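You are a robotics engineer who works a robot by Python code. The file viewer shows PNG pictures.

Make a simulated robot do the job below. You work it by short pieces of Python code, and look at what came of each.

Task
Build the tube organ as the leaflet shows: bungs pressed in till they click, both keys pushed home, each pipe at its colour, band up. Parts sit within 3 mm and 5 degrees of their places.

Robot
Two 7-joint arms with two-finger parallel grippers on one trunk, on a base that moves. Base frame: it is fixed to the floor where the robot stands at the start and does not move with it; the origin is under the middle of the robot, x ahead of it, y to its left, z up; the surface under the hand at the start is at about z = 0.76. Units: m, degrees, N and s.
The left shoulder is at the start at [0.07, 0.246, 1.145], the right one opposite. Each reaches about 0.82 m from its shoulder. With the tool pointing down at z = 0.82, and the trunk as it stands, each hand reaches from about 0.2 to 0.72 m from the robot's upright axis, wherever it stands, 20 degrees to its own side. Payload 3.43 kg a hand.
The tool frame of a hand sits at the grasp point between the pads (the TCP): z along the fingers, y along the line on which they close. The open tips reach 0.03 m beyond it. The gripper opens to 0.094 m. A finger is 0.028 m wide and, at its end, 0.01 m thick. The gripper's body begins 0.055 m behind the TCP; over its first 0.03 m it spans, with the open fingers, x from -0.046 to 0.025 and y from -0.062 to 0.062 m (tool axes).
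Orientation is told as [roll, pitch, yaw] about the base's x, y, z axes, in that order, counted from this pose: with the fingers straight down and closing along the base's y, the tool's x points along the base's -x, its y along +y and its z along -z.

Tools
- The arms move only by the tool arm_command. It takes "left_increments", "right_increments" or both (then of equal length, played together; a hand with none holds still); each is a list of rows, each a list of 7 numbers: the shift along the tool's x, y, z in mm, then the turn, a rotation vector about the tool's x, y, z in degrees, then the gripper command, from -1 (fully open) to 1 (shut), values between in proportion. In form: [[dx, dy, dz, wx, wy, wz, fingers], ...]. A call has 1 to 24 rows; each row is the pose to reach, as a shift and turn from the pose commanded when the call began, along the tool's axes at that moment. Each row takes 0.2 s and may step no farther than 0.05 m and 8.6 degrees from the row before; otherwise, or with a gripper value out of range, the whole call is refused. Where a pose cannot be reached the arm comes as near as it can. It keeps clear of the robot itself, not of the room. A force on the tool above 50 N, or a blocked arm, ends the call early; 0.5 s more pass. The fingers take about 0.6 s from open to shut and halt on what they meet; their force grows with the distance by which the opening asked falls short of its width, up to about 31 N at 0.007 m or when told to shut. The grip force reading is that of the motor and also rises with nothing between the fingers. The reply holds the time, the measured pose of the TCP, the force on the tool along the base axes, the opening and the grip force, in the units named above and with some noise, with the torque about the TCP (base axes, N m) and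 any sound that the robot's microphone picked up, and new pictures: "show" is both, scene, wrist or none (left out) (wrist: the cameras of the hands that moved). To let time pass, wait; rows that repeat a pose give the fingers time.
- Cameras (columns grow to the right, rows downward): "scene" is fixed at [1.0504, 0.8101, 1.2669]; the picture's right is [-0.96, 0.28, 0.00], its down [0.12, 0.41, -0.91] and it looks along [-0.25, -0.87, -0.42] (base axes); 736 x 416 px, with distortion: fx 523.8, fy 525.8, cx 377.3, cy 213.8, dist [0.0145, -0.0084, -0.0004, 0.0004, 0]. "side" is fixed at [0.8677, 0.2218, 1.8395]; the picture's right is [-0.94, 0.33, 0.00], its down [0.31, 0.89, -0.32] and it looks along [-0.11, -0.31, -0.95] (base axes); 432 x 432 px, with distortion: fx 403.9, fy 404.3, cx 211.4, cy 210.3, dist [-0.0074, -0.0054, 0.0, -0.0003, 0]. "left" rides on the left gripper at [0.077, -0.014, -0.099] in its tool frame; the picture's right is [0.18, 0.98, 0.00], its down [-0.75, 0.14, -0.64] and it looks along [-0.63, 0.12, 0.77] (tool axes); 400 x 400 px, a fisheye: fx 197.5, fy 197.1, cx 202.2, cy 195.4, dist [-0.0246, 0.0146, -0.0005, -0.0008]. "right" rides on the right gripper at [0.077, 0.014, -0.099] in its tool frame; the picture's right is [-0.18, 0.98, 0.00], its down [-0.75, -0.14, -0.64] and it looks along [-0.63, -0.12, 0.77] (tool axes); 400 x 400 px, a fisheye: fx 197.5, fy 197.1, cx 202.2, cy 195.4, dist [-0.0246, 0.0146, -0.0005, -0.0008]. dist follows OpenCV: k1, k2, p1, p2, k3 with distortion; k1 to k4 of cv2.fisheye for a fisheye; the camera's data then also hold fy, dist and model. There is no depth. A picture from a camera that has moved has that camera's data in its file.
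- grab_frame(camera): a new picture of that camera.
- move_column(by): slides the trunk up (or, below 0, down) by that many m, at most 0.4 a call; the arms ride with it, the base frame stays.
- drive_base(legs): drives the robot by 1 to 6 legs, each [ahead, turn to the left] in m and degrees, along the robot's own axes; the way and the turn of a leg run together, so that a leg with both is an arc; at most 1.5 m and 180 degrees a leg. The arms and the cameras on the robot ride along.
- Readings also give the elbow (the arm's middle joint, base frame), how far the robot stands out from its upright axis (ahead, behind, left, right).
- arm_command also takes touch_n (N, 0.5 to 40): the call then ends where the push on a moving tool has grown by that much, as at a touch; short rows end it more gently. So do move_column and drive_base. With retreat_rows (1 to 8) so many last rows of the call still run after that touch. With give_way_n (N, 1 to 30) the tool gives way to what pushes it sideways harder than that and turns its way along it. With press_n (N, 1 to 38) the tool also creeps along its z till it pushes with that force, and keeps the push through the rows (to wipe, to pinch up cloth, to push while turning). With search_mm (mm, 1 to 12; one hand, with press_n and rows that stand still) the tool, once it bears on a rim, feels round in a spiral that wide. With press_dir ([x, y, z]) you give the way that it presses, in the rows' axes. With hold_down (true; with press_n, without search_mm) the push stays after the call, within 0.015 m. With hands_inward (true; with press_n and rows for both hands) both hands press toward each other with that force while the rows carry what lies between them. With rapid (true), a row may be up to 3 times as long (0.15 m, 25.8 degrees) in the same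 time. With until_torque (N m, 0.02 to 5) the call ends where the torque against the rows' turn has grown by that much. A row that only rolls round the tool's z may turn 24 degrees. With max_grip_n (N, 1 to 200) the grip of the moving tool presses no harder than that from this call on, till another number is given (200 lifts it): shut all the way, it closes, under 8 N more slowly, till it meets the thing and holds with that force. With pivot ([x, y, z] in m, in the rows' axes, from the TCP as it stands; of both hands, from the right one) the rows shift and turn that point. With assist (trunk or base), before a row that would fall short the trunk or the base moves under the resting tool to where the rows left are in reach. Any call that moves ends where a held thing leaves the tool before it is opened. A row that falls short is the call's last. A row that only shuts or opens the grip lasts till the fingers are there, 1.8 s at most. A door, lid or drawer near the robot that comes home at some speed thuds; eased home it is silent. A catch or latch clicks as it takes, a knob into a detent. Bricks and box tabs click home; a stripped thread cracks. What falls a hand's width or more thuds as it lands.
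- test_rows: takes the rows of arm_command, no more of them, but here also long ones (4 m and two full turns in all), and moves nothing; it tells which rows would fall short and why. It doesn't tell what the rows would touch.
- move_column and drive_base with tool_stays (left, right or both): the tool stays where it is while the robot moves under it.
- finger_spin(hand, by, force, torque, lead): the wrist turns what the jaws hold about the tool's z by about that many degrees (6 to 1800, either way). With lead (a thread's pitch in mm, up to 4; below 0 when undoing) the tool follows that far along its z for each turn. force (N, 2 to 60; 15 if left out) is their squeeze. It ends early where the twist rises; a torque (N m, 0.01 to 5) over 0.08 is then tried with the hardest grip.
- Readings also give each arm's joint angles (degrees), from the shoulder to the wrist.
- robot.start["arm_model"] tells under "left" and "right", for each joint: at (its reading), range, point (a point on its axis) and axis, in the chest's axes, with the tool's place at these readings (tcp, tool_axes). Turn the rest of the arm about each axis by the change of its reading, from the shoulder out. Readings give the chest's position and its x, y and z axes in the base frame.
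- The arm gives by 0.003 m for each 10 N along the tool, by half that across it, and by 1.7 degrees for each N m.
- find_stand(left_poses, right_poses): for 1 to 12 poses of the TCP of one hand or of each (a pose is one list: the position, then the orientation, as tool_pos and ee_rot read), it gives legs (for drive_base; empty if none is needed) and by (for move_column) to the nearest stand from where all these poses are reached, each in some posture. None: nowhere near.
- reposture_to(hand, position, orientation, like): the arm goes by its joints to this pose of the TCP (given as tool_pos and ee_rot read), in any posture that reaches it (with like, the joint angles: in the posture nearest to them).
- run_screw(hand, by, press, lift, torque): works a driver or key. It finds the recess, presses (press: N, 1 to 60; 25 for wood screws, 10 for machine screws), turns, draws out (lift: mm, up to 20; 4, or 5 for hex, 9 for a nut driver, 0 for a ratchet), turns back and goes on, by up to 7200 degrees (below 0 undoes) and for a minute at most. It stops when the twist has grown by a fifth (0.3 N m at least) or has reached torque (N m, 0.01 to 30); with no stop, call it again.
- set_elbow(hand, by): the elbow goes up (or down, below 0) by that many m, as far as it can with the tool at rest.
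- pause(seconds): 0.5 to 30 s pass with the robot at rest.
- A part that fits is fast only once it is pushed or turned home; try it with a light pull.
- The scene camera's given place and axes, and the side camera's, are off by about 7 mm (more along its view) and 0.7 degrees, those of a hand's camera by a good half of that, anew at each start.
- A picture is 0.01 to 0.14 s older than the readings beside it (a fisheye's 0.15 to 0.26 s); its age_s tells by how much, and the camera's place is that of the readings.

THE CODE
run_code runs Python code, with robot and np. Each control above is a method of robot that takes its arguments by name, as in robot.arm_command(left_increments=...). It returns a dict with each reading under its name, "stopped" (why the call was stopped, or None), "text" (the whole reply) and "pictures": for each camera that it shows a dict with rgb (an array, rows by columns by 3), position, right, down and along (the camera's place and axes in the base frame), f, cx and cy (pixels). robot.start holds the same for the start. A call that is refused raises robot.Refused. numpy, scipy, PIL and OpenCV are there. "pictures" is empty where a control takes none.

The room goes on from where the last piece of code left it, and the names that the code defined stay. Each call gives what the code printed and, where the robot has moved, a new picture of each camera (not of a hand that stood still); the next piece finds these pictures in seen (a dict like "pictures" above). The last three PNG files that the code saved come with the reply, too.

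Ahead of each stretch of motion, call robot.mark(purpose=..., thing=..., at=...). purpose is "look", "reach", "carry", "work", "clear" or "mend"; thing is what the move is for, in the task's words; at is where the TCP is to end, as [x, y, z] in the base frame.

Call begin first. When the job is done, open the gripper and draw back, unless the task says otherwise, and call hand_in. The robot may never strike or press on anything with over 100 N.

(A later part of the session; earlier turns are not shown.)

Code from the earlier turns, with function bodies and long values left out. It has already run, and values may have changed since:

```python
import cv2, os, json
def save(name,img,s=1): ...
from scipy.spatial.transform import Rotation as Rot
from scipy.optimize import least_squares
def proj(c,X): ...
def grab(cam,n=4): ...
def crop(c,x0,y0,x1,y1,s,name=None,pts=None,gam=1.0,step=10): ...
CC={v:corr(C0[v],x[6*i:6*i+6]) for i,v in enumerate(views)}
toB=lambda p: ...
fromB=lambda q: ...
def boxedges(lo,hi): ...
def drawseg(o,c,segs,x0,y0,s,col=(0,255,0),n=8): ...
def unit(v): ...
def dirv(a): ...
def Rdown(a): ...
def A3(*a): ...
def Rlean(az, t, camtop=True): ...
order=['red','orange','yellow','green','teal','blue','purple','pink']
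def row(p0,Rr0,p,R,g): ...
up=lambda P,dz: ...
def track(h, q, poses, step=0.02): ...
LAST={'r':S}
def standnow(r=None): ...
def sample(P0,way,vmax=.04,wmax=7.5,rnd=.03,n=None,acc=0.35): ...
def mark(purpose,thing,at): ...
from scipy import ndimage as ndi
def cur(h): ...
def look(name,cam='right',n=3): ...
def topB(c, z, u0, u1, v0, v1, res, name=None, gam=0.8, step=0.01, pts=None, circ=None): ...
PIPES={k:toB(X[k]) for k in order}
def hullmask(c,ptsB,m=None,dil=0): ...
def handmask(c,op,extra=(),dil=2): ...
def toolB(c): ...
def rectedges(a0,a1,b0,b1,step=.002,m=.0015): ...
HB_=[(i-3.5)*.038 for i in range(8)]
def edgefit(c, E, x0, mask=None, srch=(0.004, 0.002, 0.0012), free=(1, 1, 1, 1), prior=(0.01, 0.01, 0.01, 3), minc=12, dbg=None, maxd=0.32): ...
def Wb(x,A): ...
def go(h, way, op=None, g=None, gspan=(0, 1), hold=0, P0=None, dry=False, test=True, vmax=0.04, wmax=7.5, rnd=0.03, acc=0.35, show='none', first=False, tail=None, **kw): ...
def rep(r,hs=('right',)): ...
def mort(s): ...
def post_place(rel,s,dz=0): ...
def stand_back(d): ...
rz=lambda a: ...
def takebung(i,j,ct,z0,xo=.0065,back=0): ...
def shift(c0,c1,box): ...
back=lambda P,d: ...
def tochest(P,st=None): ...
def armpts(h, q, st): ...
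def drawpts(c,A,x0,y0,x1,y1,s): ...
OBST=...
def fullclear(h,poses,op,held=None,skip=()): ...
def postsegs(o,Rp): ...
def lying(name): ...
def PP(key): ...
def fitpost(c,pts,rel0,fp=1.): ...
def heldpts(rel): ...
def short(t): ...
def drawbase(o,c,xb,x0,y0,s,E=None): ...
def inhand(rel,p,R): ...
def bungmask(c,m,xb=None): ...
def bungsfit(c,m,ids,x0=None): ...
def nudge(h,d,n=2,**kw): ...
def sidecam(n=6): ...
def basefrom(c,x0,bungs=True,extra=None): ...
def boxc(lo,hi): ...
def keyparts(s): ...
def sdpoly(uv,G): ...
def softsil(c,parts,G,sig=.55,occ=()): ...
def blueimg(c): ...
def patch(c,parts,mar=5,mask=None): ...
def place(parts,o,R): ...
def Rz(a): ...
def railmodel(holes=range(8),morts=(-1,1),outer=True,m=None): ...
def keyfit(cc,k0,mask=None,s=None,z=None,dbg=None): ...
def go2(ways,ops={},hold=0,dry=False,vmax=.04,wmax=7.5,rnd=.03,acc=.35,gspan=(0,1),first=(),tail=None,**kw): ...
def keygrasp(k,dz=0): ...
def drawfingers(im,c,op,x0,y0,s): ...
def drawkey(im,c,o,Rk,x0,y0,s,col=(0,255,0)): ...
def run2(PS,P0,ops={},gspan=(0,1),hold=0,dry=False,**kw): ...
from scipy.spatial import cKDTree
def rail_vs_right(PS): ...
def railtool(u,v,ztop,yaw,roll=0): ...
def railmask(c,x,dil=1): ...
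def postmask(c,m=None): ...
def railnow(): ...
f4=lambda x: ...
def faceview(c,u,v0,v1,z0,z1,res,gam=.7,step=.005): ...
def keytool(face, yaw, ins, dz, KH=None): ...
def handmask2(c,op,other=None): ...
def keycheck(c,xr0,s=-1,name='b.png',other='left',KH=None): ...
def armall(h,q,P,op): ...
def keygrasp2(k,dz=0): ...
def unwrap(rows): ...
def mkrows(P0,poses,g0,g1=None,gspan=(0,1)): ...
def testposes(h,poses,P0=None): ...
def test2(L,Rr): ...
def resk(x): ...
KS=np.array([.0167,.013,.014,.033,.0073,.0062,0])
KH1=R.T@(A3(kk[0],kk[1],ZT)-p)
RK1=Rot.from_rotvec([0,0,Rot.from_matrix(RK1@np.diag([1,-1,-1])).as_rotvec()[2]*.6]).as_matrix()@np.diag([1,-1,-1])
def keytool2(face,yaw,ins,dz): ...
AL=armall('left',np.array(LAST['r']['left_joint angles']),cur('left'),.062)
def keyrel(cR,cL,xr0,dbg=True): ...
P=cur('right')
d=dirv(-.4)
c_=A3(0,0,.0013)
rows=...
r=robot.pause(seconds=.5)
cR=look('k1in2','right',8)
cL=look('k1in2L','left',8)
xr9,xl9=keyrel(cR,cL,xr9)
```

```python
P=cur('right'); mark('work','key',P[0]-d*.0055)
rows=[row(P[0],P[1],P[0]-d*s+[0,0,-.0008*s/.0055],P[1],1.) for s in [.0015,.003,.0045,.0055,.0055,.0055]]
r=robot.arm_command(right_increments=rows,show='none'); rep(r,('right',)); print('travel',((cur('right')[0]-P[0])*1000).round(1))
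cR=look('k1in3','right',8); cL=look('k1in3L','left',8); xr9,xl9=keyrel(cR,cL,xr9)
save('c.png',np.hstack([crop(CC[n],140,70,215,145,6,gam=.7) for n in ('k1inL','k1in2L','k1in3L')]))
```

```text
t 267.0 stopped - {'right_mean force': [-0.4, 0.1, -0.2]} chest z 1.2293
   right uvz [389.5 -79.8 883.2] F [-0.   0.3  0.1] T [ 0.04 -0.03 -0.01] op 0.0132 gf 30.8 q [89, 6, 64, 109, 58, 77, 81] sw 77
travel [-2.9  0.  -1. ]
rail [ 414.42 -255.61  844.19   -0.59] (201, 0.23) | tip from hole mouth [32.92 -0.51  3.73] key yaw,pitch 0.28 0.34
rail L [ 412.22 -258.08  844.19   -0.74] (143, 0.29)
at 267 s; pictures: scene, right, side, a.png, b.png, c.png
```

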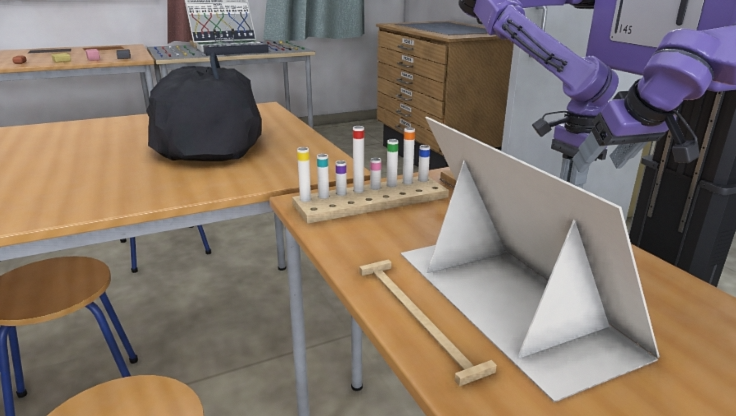

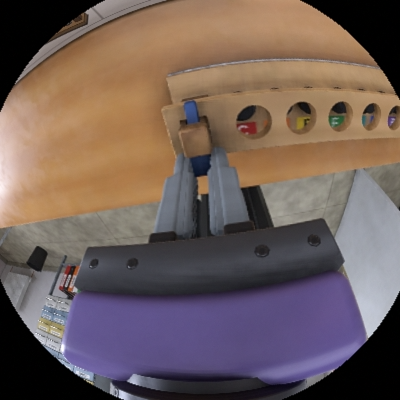

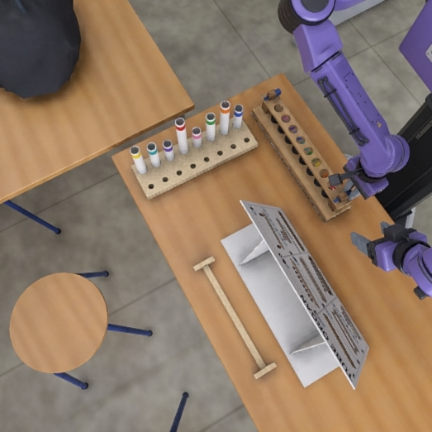

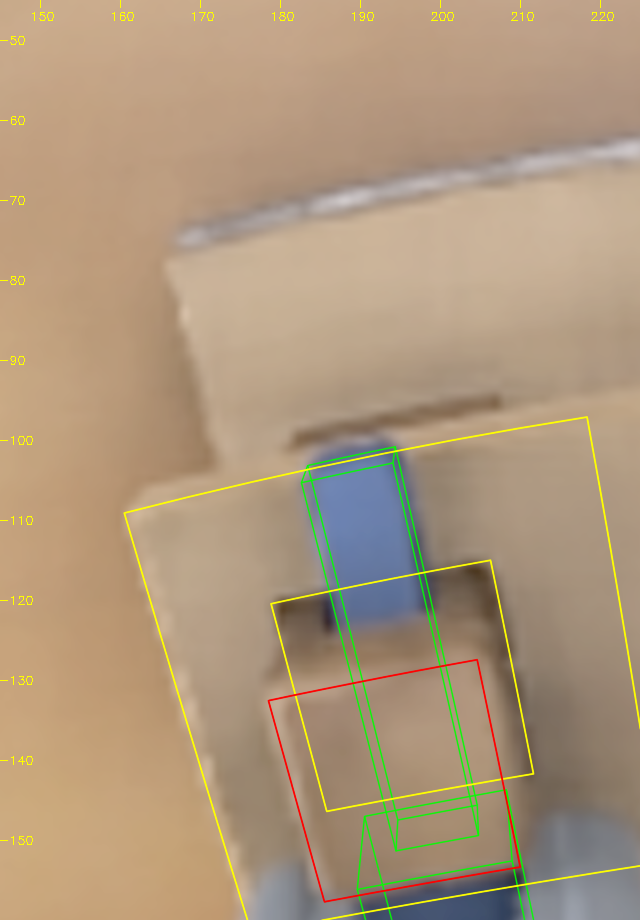

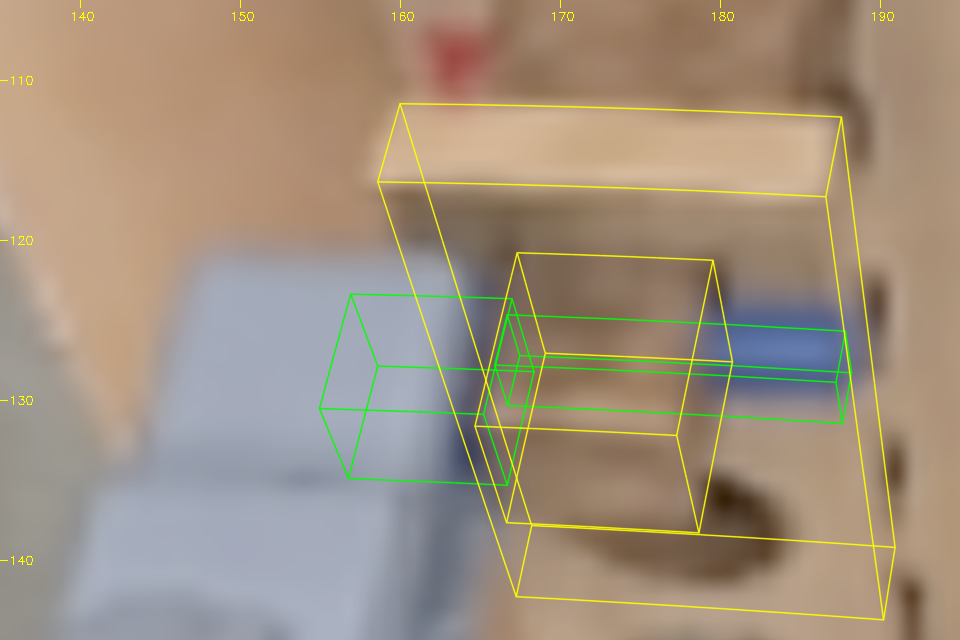

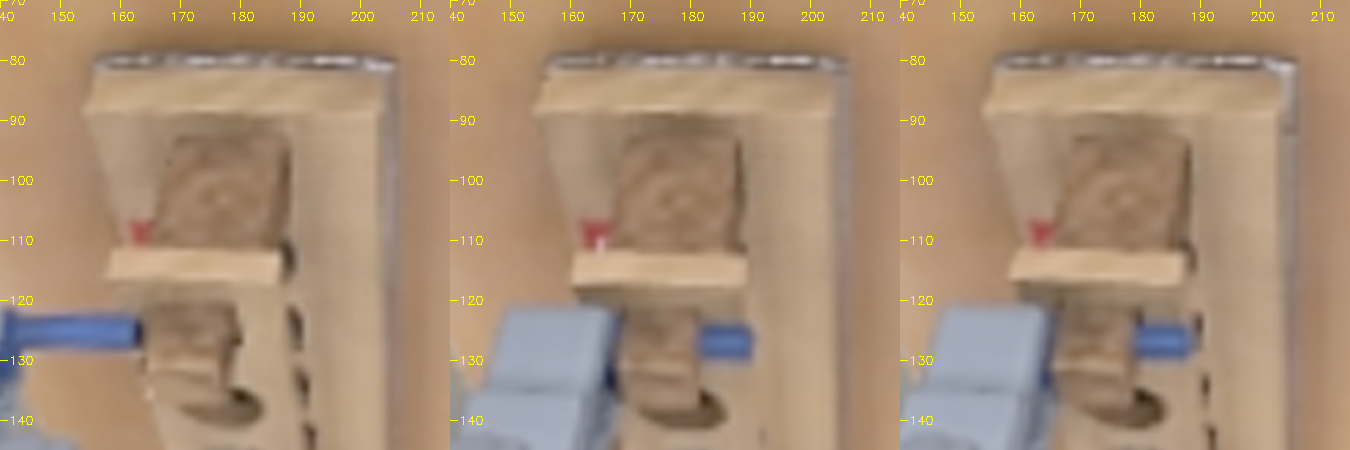

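```python
sc=dict(CC['scene'],rgb=grab('scene',10)['rgb']); crop(sc,285,115,455,230,8,'a.png',gam=1.3); CC['scP']=sc
OBST['key9']=((0.388,-0.088,0.843),(0.439,-0.074,0.858))
XR=np.array([.4145,-.2560,.8437,-.42])
def hole(nm): return Wb(XR,np.array([0,HB_[7-order.index(nm)]]))
P0=cur('right'); st=standnow()
def Rp(az,t): return Rlean(az,t,True)
for nm in order:
    p=PIPES[nm]; L_=p[2]-.765; h=hole(nm); out=[]
    for t in (0,12,22,35):
      for azp in (-80,90):
        R0_=Rp(-5,t); R1=Rp(azp,t); pk=(p+[0,0,-.014]-R0_[:,2]*.017,R0_); pl=(A3(h[0],h[1],.792+L_-.014)-R1[:,2]*.017,R1)
        ws=[up(P0,.05),(A3(.55,-.3,1.02),R0_),up(pk,.04),pk,up(pk,.03),(A3(.56,-.3,pl[0][2]+.07),Rp((azp-5)/2,t)),up(pl,.06),pl,up(pl,.04)]
        tx=testposes('right',ws,P0); Q=track('right',LAST['r']['right_joint angles'],[tochest(w,st) for w in ws])
        out.append('t%d az%d:%s'%(t,azp,'OK(J7 %d,J4 %d-%d)'%(Q[7,6],Q[3,3],Q[6,3]) if 'every row' in tx else 'x'+tx.split('short: row ')[1].split(' (')[0].replace(' ','')))
    print(nm,' | '.join(out))
```

```text
red t0 az-80:OK(J7 149,J4 56-118) | t0 az90:OK(J7 -17,J4 56-118) | t12 az-80:OK(J7 147,J4 73-113) | t12 az90:OK(J7 -14,J4 73-124) | t22 az-80:OK(J7 143,J4 83-107) | t22 az90:OK(J7 -13,J4 83-128) | t35 az-80:OK(J7 136,J4 93-100) | t35 az90:OK(J7 -15,J4 93-131)
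orange t0 az-80:OK(J7 147,J4 98-123) | t0 az90:OK(J7 -17,J4 98-123) | t12 az-80:OK(J7 146,J4 108-118) | t12 az90:OK(J7 -16,J4 108-128) | t22 az-80:OK(J7 143,J4 115-114) | t22 az90:OK(J7 -17,J4 115-131) | t35 az-80:OK(J7 136,J4 121-107) | t35 az90:OK(J7 -23,J4 121-133)
yellow t0 az-80:x3,4,5,6 | t0 az90:x3,4,5,6 | t12 az-80:x3,4,5 | t12 az90:x3,4,5 | t22 az-80:x4,5 | t22 az90:x4,5 | t35 az-80:OK(J7 143,J4 39-113) | t35 az90:OK(J7 -36,J4 39-134)
green t0 az-80:OK(J7 141,J4 84-131) | t0 az90:OK(J7 -22,J4 84-131) | t12 az-80:OK(J7 143,J4 95-128) | t12 az90:OK(J7 -26,J4 95-134) | t22 az-80:OK(J7 142,J4 103-124) | t22 az90:OK(J7 -31,J4 103-135) | t35 az-80:OK(J7 138,J4 110-118) | t35 az90:OK(J7 -49,J4 110-134)
teal t0 az-80:x3,4,5 | t0 az90:x3,4,5 | t12 az-80:x4 | t12 az90:x4 | t22 az-80:OK(J7 144,J4 41-128) | t22 az90:OK(J7 -41,J4 41-135) | t35 az-80:OK(J7 142,J4 59-123) | t35 az90:OK(J7 -61,J4 59-133)
blue t0 az-80:OK(J7 131,J4 104-134) | t0 az90:OK(J7 -31,J4 104-134) | t12 az-80:OK(J7 137,J4 113-133) | t12 az90:OK(J7 -39,J4 113-135) | t22 az-80:OK(J7 138,J4 119-131) | t22 az90:OK(J7 -50,J4 119-134) | t35 az-80:OK(J7 136,J4 124-127) | t35 az90:OK(J7 -77,J4 124-131)
purple t0 az-80:x4 | t0 az90:x4 | t12 az-80:OK(J7 134,J4 45-134) | t12 az90:OK(J7 -49,J4 45-134) | t22 az-80:OK(J7 138,J4 60-133) | t22 az90:OK(J7 -61,J4 60-132) | t35 az-80:OK(J7 138,J4 72-129) | t35 az90:OK(J7 -86,J4 72-128)
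pink t0 az-80:OK(J7 119,J4 65-134) | t0 az90:OK(J7 -45,J4 65-134) | t12 az-80:OK(J7 128,J4 79-135) | t12 az90:OK(J7 -58,J4 79-132) | t22 az-80:OK(J7 132,J4 88-135) | t22 az90:OK(J7 -72,J4 88-129) | t35 az-80:OK(J7 134,J4 95-132) | t35 az90:OK(J7 -98,J4 95-124)
at 267 s; pictures: scene, side, a.png
```

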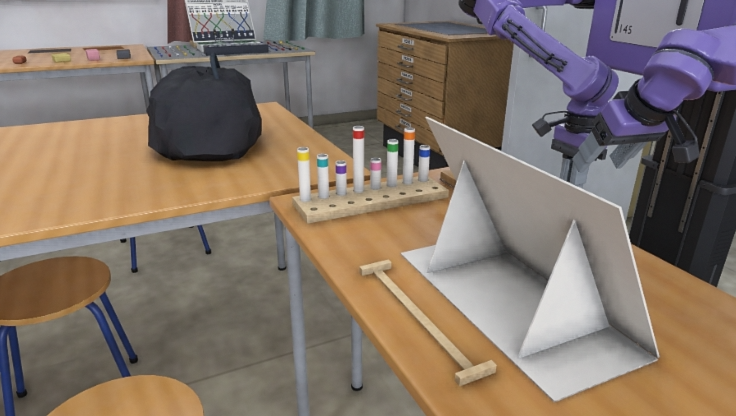

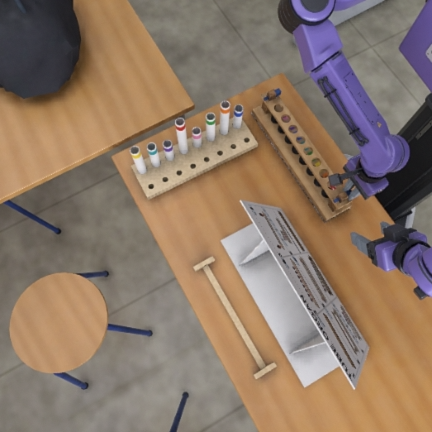

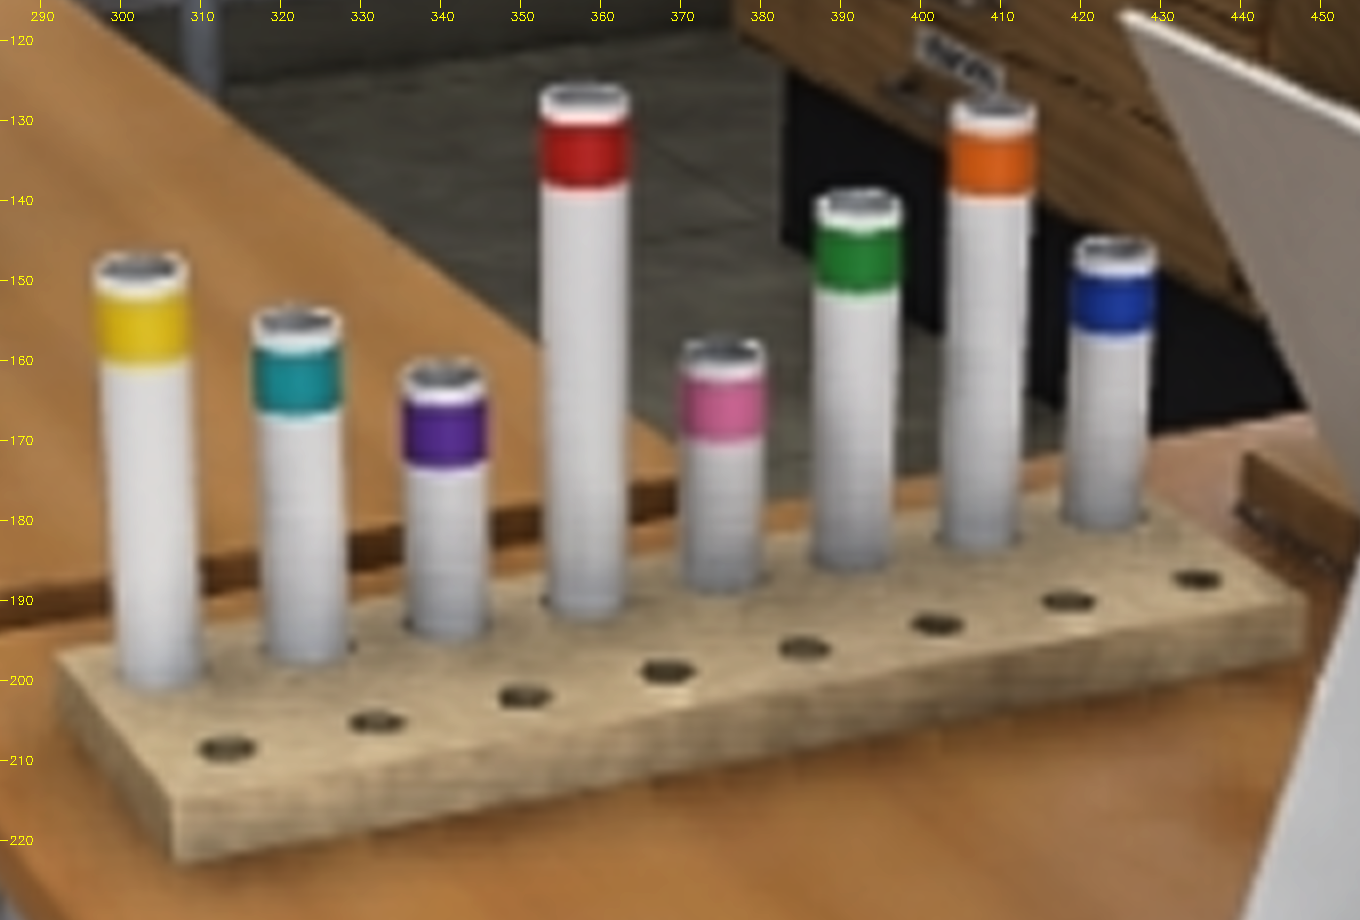

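```python
def pipegrasp(top,t=0,az=0,ov=.026,dz=0):
    R=Rlean(az,t,True); c=np.asarray(top)+[0,0,-ov/2+dz]; return c-R[:,2]*(.032-ov/2),R
P0=cur('right'); HVp=pipegrasp(PIPES['red'],dz=.038)
way=[(P0[0]+[-.003,0,.05],P0[1]),(A3(.50,-.25,.985),Rdown(0)),up(HVp,.02),HVp]
ps=sample(P0,way,.04,7.5,[.015,.06,.015]); fullclear('right',ps,.04); print(len(ps),HVp[0])
mark('reach','red pipe',HVp[0])
r=go('right',way,first=.026,op=.042,gspan=(.3,.9),rnd=[.015,.06,.015],vmax=.037,hold=2)
cR=look('redH','right',8); cL=look('keysdoneL','left',8); cs=sidecam(8)
save('a.png',np.hstack([cL['rgb'],cR['rgb']]),2); crop(cL,140,70,215,205,7,'b.png',gam=.8); crop(cs,240,70,370,230,6,'c.png',step=20);
```

```text
{'arm': {}, 'hand': {'pipes': (20, 15), 'post9': (11, 0), 'rail': (22, 0), 'key9': (15, 0)}} end q [98. 32. 61. 60. 84. 86. -7.] sw [76. 73. 71. 70. 67. 65.] err 0.0
16 [ 0.695 -0.437  0.973]
t 271.5 stopped - {'right_mean force': [0.7, -0.2, -0.3]} chest z 1.2293
   right uvz [ 694.  -436.1  971.9] F [-0.5  0.4  0. ] T [-0.01  0.01 -0.01] op 0.042 gf 0.1 q [98, 32, 60, 60, 84, 86, -6] sw 65
      cam-pose [ 695.9 -438.1  973.1] off aim [ 0.5 -1.2  0.3] [-0.15 -0.16  0.2 ]
at 272 s; pictures: scene, right, side, a.png, b.png, c.png
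```

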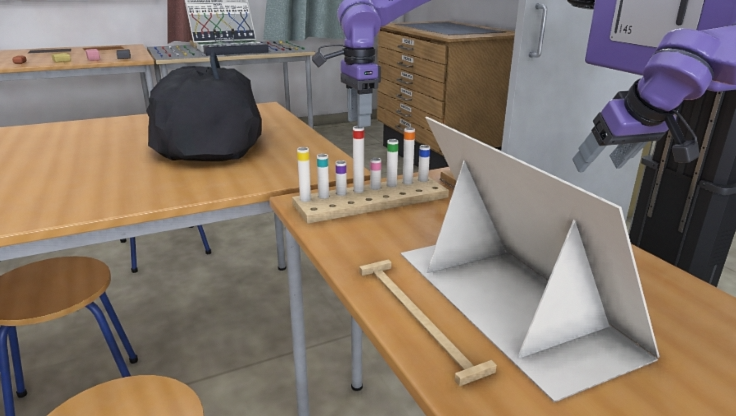

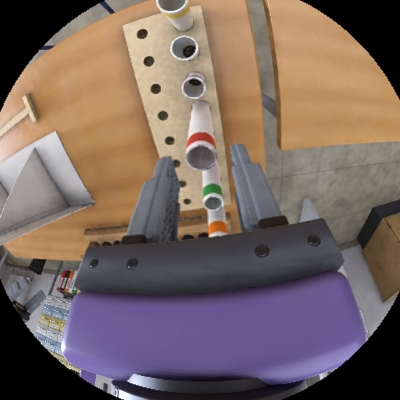

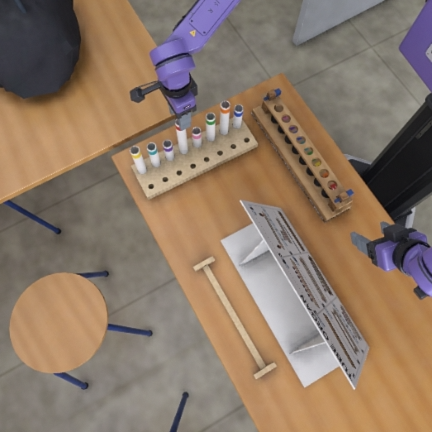

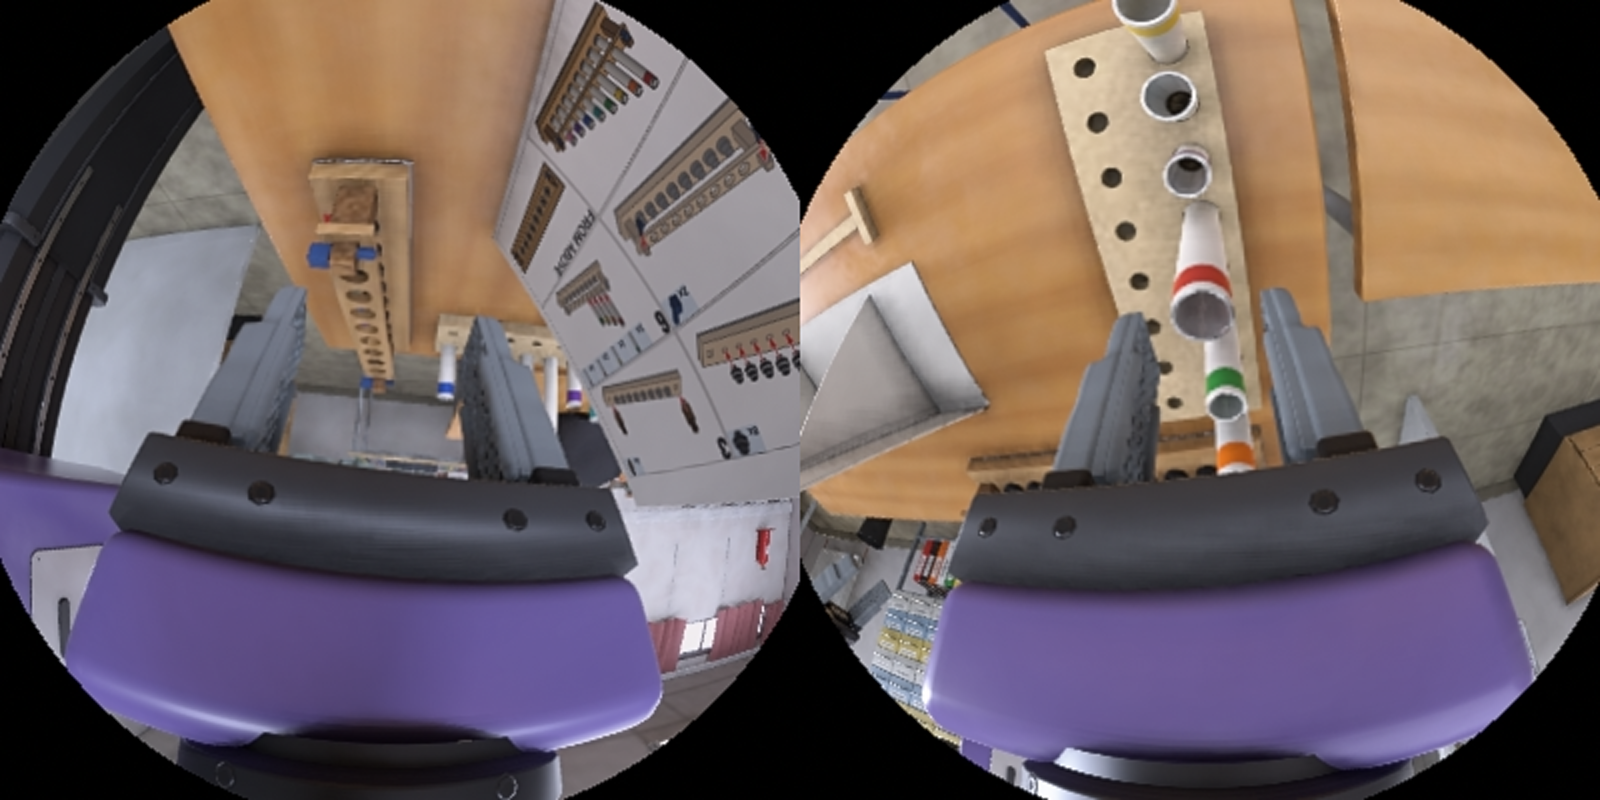

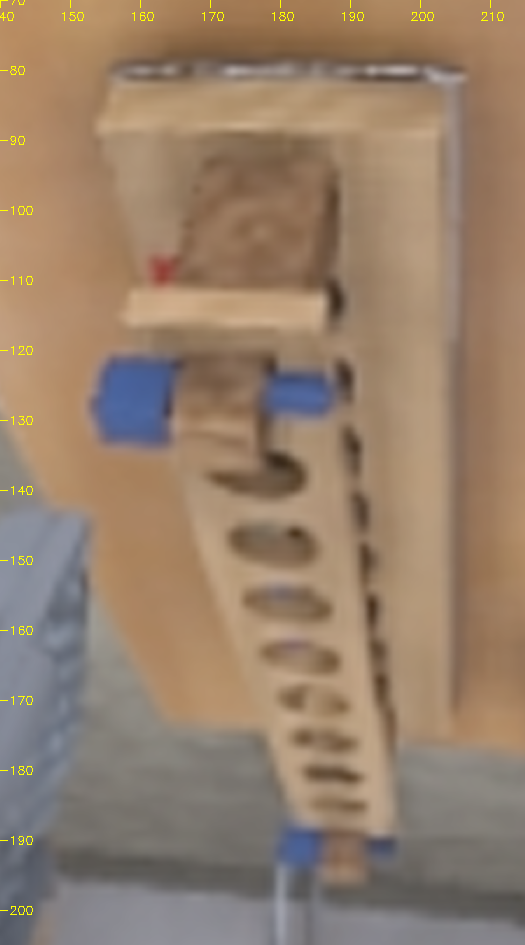

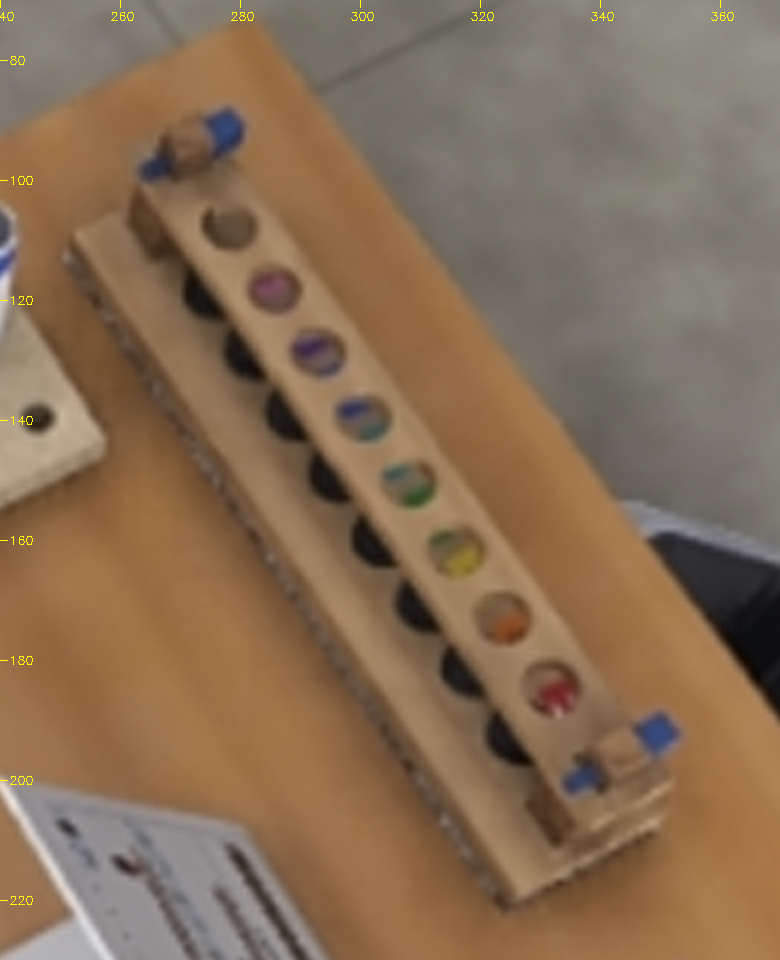

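```python
PP=dict(ro=.0122,ri=.0100,b0=.005,b1=.025)
def pipepts(c,top,ax,L,parts,pp=None):
    pp=pp or PP; o=toB(c['position']); a=unit(np.cross(ax,[0,1,0])); b=np.cross(ax,a); P=[];N=[];K=[]
    e=o-top; e=e-ax*(e@ax); dist=np.linalg.norm(e); e=e/dist; f=np.cross(ax,e)
    def ring(s,r_,sel,k,n=36):
        for t in np.arange(n)*2*np.pi/n:
            d=np.cos(t)*e+np.sin(t)*f
            if sel(np.cos(t)): P.append(top-ax*s+d*r_); N.append(-np.sin(t)*e+np.cos(t)*f); K.append(k)
    cs_=pp['ro']/dist
    if 'in' in parts: ring(0,pp['ri'],lambda x:True,'in')
    if 'out' in parts: ring(0,pp['ro'],lambda x:x<cs_,'out')
    if cs_<.95:
        if 'band' in parts: ring(pp['b0'],pp['ro'],lambda x:x>cs_+.25,'b0'); ring(pp['b1'],pp['ro'],lambda x:x>cs_+.25,'b1')
        if 'bot' in parts: ring(L,pp['ro'],lambda x:x>cs_+.05,'bot',48)
        if 'side' in parts:
            for sg in (1,-1):
                d=cs_*e+sg*np.sqrt(1-cs_**2)*f
                for s in np.arange(.003,L-.002,.003): P.append(top-ax*s+d*pp['ro']); N.append(ax); K.append('side')
    P=np.array(P); uv=proj(c,fromB(P)); t2=proj(c,fromB(P+np.array(N)*1e-4))-uv; t2/=np.linalg.norm(t2,axis=1,keepdims=True)
    return uv,np.c_[-t2[:,1],t2[:,0]],np.array(K),P
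def axof(tu,tv): return unit(np.array([np.tan(np.radians(tu)),np.tan(np.radians(tv)),1.]))
def edgesearch(c,uv,nr,w,mask=None,minc=8):
    img=c['rgb'].astype(float); ts=np.arange(-w-1,w+1.01,.1); Q=uv[:,None]+ts[None,:,None]*nr[:,None]
    V=np.stack([ndi.map_coordinates(img[...,k],[Q[...,1],Q[...,0]],order=3,mode='nearest') for k in range(3)],-1)
    G=np.linalg.norm(np.gradient(V,axis=1),axis=2)*10; G[:,abs(ts)>w]=0; k=G.argmax(1); ii=np.arange(len(k))
    ok=(G[ii,k]>minc)&(abs(ts[k])<w-.05)&(uv.min(1)>2)&(uv[:,0]<img.shape[1]-3)&(uv[:,1]<img.shape[0]-3)
    if mask is not None: ok&=ndi.map_coordinates(mask,[uv[:,1],uv[:,0]],order=0,mode='nearest')==0
    return Q[ii,k],ok
def pipefit(views,x0,prior,parts=('in','out','band','side'),srch=(3,1.6,1.),dbg=None,pp=None,Lside=None):
    # x: top u,v,z, lean toward u, lean toward v (deg), length ; views: (cam,mask)
    x0=np.array(x0,float); x=x0.copy(); prior=np.array(prior,float)
    for w in srch:
        D_=[]
        for c,m in views:
            uv,nr,K,P=pipepts(c,x[:3],axof(*x[3:5]),Lside or x[5],parts,pp); hit,ok=edgesearch(c,uv,nr,min(w,1.2) if False else w,m)
            ax=axof(*x[3:5]); s=(x[:3]-P)@ax; rad=P-(x[:3]-s[:,None]*ax)
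            D_.append((c,hit[ok],nr[ok],s[ok],rad[ok],K[ok]))
        def res(y):
            ax=axof(*y[3:5]); out=[]
            for c,hit,nr,s,rad,K in D_:
                ss=np.where(K=='bot',y[5],s); rr=rad-np.outer(rad@ax,ax)
                out.append(((proj(c,fromB(y[:3]-ss[:,None]*ax+rr))-hit)*nr).sum(1)/.25)
            return np.r_[np.concatenate(out),3*(y-x0)/prior]
        def rho(z):
            r_=np.array([np.log1p(z),1/(1+z),-1/(1+z)**2]); r_[:,-6:]=[z[-6:],np.ones(6),np.zeros(6)]; return r_
        sol=least_squares(res,x,loss=rho,x_scale=[.001]*3+[.3,.3,.001]); x=sol.x
    if dbg:
        c=views[0][0]; uv,nr,K,P=pipepts(c,x[:3],axof(*x[3:5]),Lside or x[5],('in','out','band','side','bot'),pp); a=uv.min(0)-22; b=uv.max(0)+22; s_=min(900/(b-a)[1],14)
        im=crop(c,a[0],a[1],b[0],b[1],s_,gam=1.2); im2=im.copy()
        for q in (uv-a)*s_: cv2.circle(im2,tuple(np.round(q).astype(int)),1,(0,255,255),-1)
        for q,e_ in zip((D_[0][1]-a)*s_,sol.fun): cv2.circle(im2,tuple(np.round(q).astype(int)),2,(0,200,0) if abs(e_)<2 else (255,0,255),-1)
        save(dbg,np.hstack([im,im2]))
    Kk=np.concatenate([d_[5] for d_ in D_]); e_=sol.fun[:-6]*.25
    return x,{k:(int((Kk==k).sum()),round(float(np.median(abs(e_[Kk==k]))),2)) for k in dict.fromkeys(Kk)}
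f6=lambda x:(np.asarray(x)*[1000,1000,1000,1,1,1000]).round(2)
mR=handmask(cR,.042)
x0=np.r_[PIPES['red'],0,0,.15]
x,q=pipefit([(cR,mR)],x0,[.01,.01,.002,2,2,.001],dbg='a.png'); print(f6(x),q)
topB(cR,.929,.675,.715,-.457,-.417,.00006,name='b.png',step=.005,gam=1.3)
xt,q=pipefit([(cR,mR)],np.r_[PIPES['teal'],0,0,.09],[.01,.01,.002,2,2,.001],parts=('in','out')); print(f6(xt),q)
topB(cR,.874,.764,.804,-.457,-.417,.00006,name='c.png',step=.005,gam=1.3);
```

```text
[ 697.07 -436.57  931.6    -0.82    0.05  150.  ] {np.str_('in'): (36, 0.66), np.str_('out'): (13, 0.73), np.str_('b0'): (13, 0.17), np.str_('b1'): (13, 0.61), np.str_('side'): (94, 0.29)}
[ 785.21 -437.75  874.62   -0.03   -0.12   90.  ] {np.str_('in'): (36, 0.6), np.str_('out'): (20, 0.6)}
at 272 s; pictures: a.png, b.png, c.png
```

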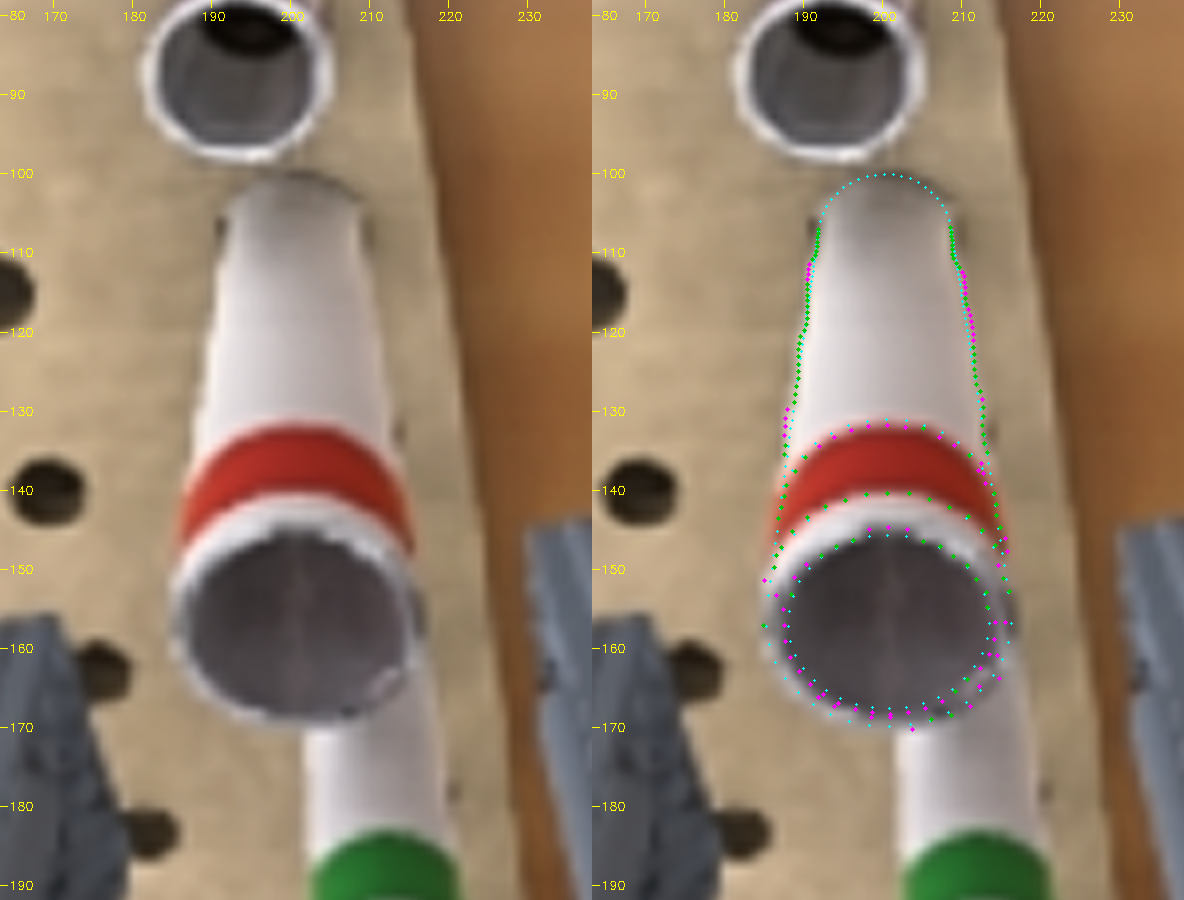

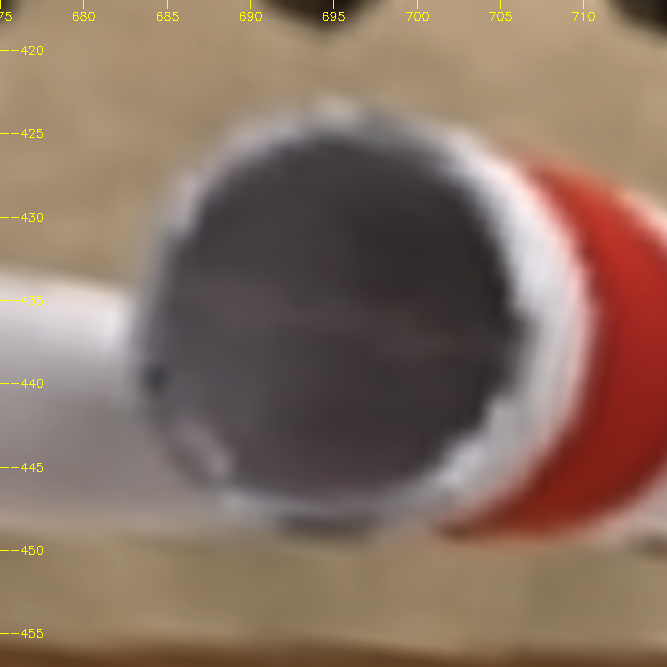

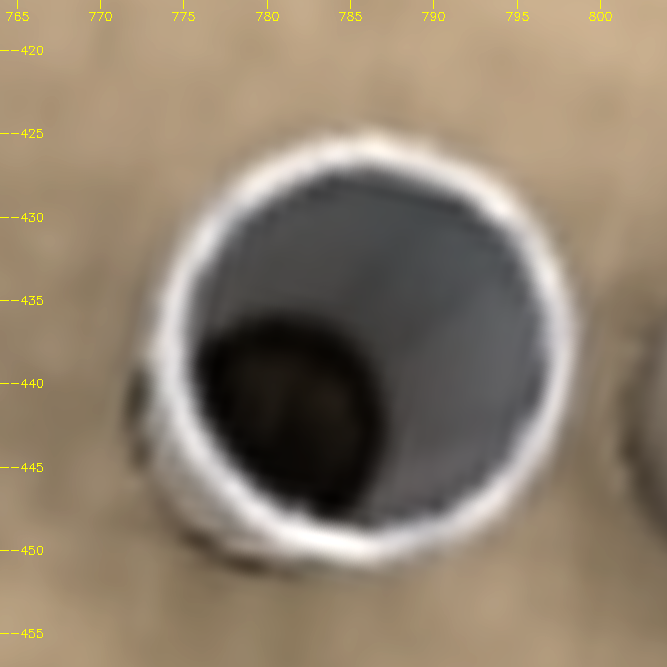

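```python
PP.update(ro=.0124,ri=.0106,b0=.005,b1=.0235)
x,q=pipefit([(cR,mR)],np.r_[PIPES['red'],0,0,.15],[.01,.01,.002,.3,.3,.001]); print(f6(x),q)
T=pipegrasp(x[:3]); mark('reach','red pipe',T[0])
r=go('right',[up(T,.026),T],vmax=.014,rnd=.008,tail=[1.,1.])
cR=look('redC','right',8); save('a.png',cR['rgb'],2)
op=r['right_opening']; mR=handmask(cR,op+.001)
xg,q=pipefit([(cR,mR)],x,[.01,.01,.003,.5,.5,.001],dbg='b.png'); print(f6(xg),q); p,R=toolB(cR); print('in hand',f4(R.T@(xg[:3]-p)))
```

```text
[ 696.88 -436.4   931.35   -0.13   -0.01  150.  ] {np.str_('in'): (36, 0.44), np.str_('out'): (10, 0.45), np.str_('b0'): (13, 0.08), np.str_('b1'): (13, 0.1), np.str_('side'): (94, 0.34)}
t 273.6 stopped - {'right_mean force': [-0.1, -0.5, 0.0]} chest z 1.2293
   right uvz [ 695.2 -433.3  936.2] F [-0.3 -0.9 -0.3] T [-0.   -0.02  0.02] op 0.0241 gf 31.0 q [94, 31, 61, 57, 85, 83, -5] sw 65
      cam-pose [ 694.8 -434.6  935.2] off aim [-2.1  1.8 -2.2] [-0.02  0.29 -0.44]
[ 696.97 -434.92  933.88    0.02    0.14  150.  ] {np.str_('in'): (15, 0.36), np.str_('out'): (2, 1.08), np.str_('b0'): (7, 0.23), np.str_('b1'): (10, 0.26), np.str_('side'): (67, 0.22)}
in hand [2.15 0.32 1.3 ]
at 274 s; pictures: scene, right, side, a.png, b.png
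```

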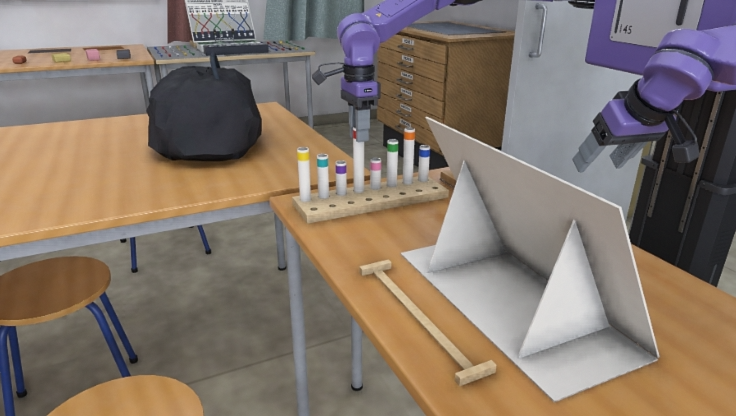

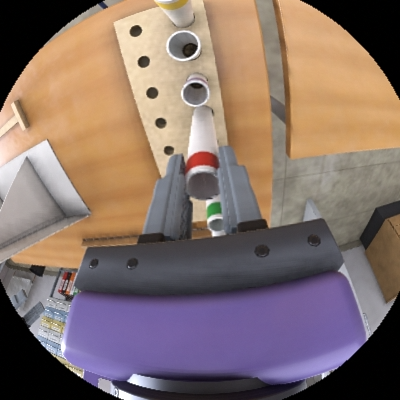

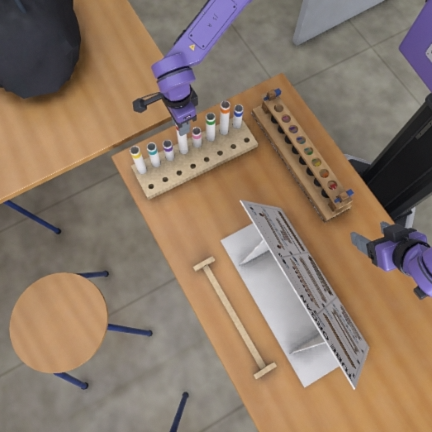

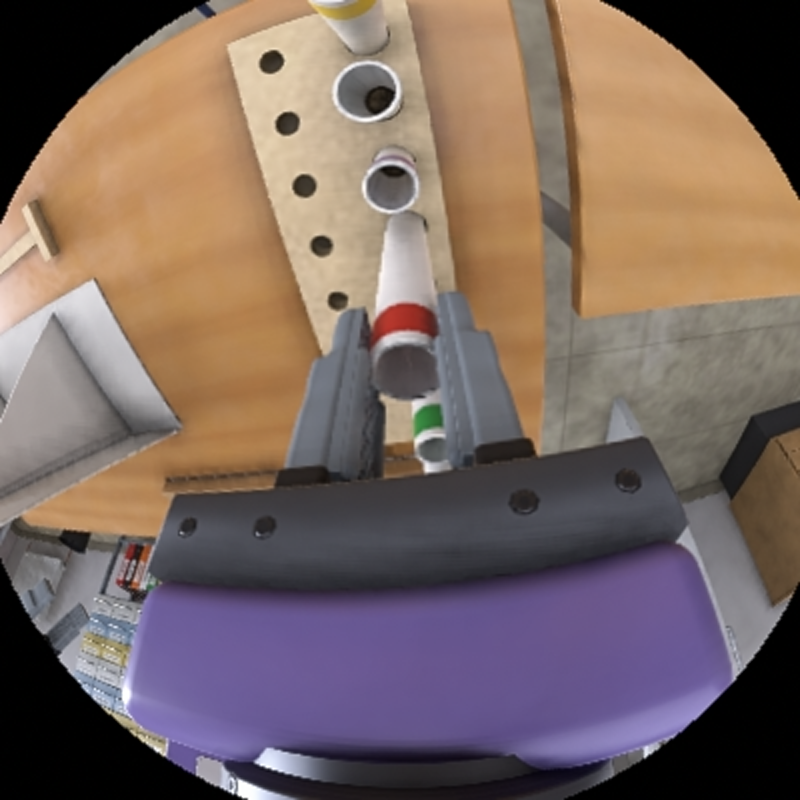

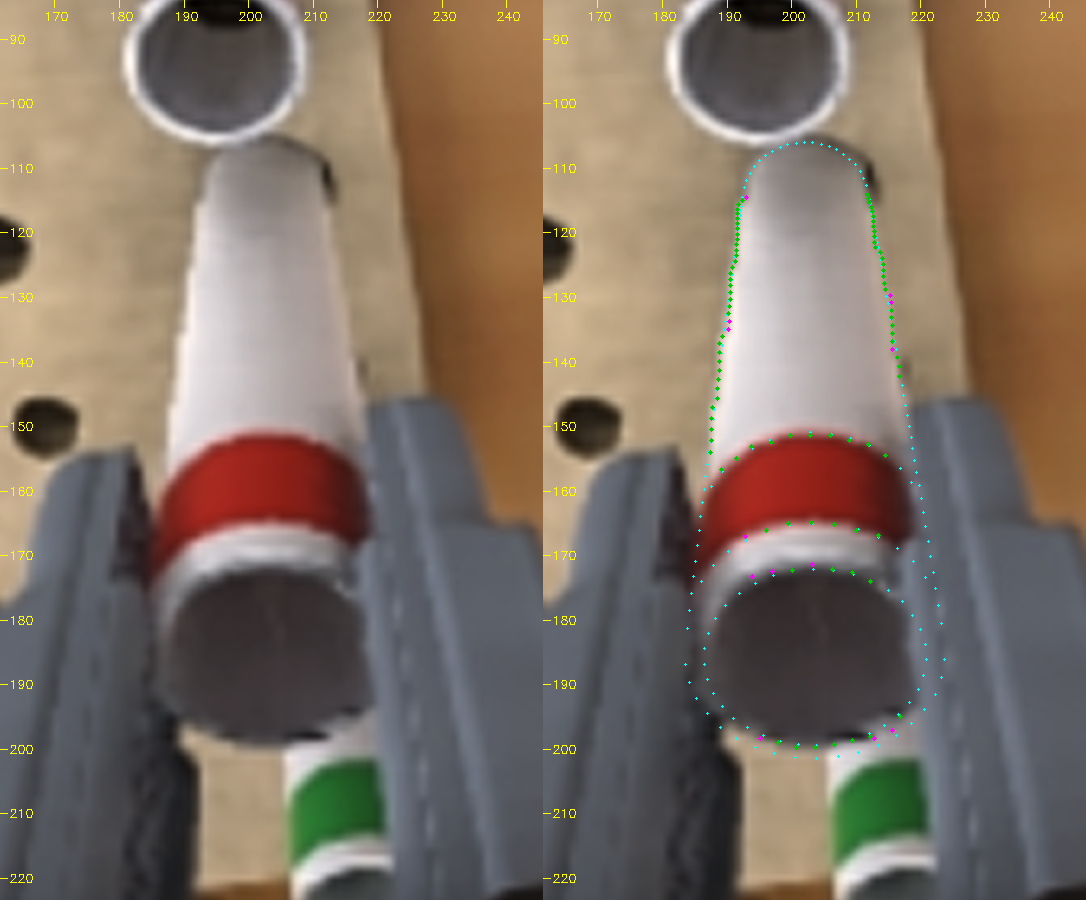

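```python
def inhand(c,x): p,R=toolB(c); return dict(top=R.T@(x[:3]-p),ax=R.T@axof(*x[3:5]),L=x[5])
def pipecloud(H):
    ax=H['ax']; a=unit(np.cross(ax,[0,1,0])); b=np.cross(ax,a); an=np.linspace(0,2*np.pi,12,endpoint=False)
    return np.vstack([H['top']-ax*s+.0125*(np.cos(an)[:,None]*a+np.sin(an)[:,None]*b) for s in np.linspace(0,H['L'],10)])
def pipetool(H,bottom,R0_):
    # tool pose that stands the held pipe upright with its lower end at 'bottom'
    a=R0_@H['ax']; Rc=Rot.from_rotvec(np.cross(a,[0,0,1.])).as_matrix(); R=Rc@R0_
    return np.asarray(bottom)-R@(H['top']-H['ax']*H['L']),R
xg[5]=xg[2]-.763; H=inhand(cR,xg); print(H)
PIPE0=dict(PIPES); top0=PIPES.pop('red')
P=cur('right'); HVr=pipetool(H,hole('red')+[0,0,.007],Rdown(-78))
way=[up(P,.032),(P[0]+[-.04,.085,.07],Rdown(-12)),(A3(.49,-.20,HVr[0][2]+.03),Rdown(-58)),up(HVr,.02),HVr]
ps=sample(P,way,.036,7.5,[.012,.05,.05,.015],acc=.3); fullclear('right',ps,.025,held=pipecloud(H)); print(len(ps),testposes('right',ps+[up(HVr,-.06)]))
QR=track('right',LAST['r']['right_joint angles'],[tochest(P_,standnow()) for P_ in ps]); print(round(min(cKDTree(AL).query(armall('right',b,pb,.025))[0].min()*1000 for b,pb in zip(QR,ps))))
```

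```text
{'top': array([0.002, 0.   , 0.001]), 'ax': array([-0.005, -0.002, -1.   ]), 'L': np.float64(0.1708755057214978)}
{'arm': {}, 'hand': {}, 'held': {'table': (14, 0), 'pipes': (17, 0), 'tray': (0, 0), 'post9': (21, 15), 'rail': (8, 15), 'key9': (23, 15)}} end q [105.  19.  76. 119.  72.  89. 145.] sw [65. 66. 69. 70. 72. 73.] err 0.0
16 every row is in reach
128
at 274 s; pictures: scene, side
```

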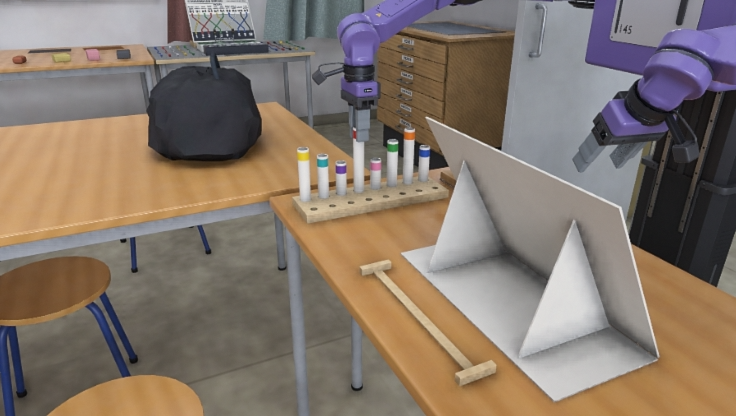

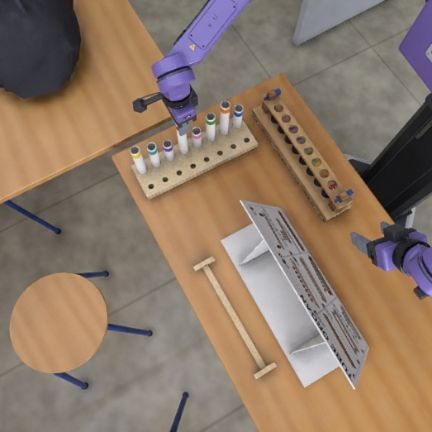

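```python
way[0]=up(P,.042); way[1]=(P[0]+[-.04,.085,.08],Rdown(-12))
mark('carry','red pipe',HVr[0])
r=go('right',way,vmax=.036,rnd=[.014,.05,.05,.015],acc=.25,hold=2)
cR=look('redV','right',8); cL=look('redVL','left',8); cs=sidecam(8)
save('a.png',np.hstack([cL['rgb'],cR['rgb']]),2); crop(cL,150,110,210,190,11,'b.png',gam=1); crop(cs,300,140,390,220,9,'c.png',step=10);
```

```text
t 277.6 stopped - {'right_mean force': [-0.2, 0.1, -0.6]} chest z 1.2293
   right uvz [ 413.7 -120.9 1024. ] F [-0.6 -0.1 -0.9] T [ 0.04 -0.01  0.  ] op 0.0241 gf 30.2 q [105, 19, 76, 119, 72, 89, 145] sw 73
      cam-pose [ 412.9 -122.4 1024.7] off aim [-2.4 -1.5  1.9] [-0.04  0.19  0.4 ]
at 278 s; pictures: scene, right, side, a.png, b.png, c.png
```

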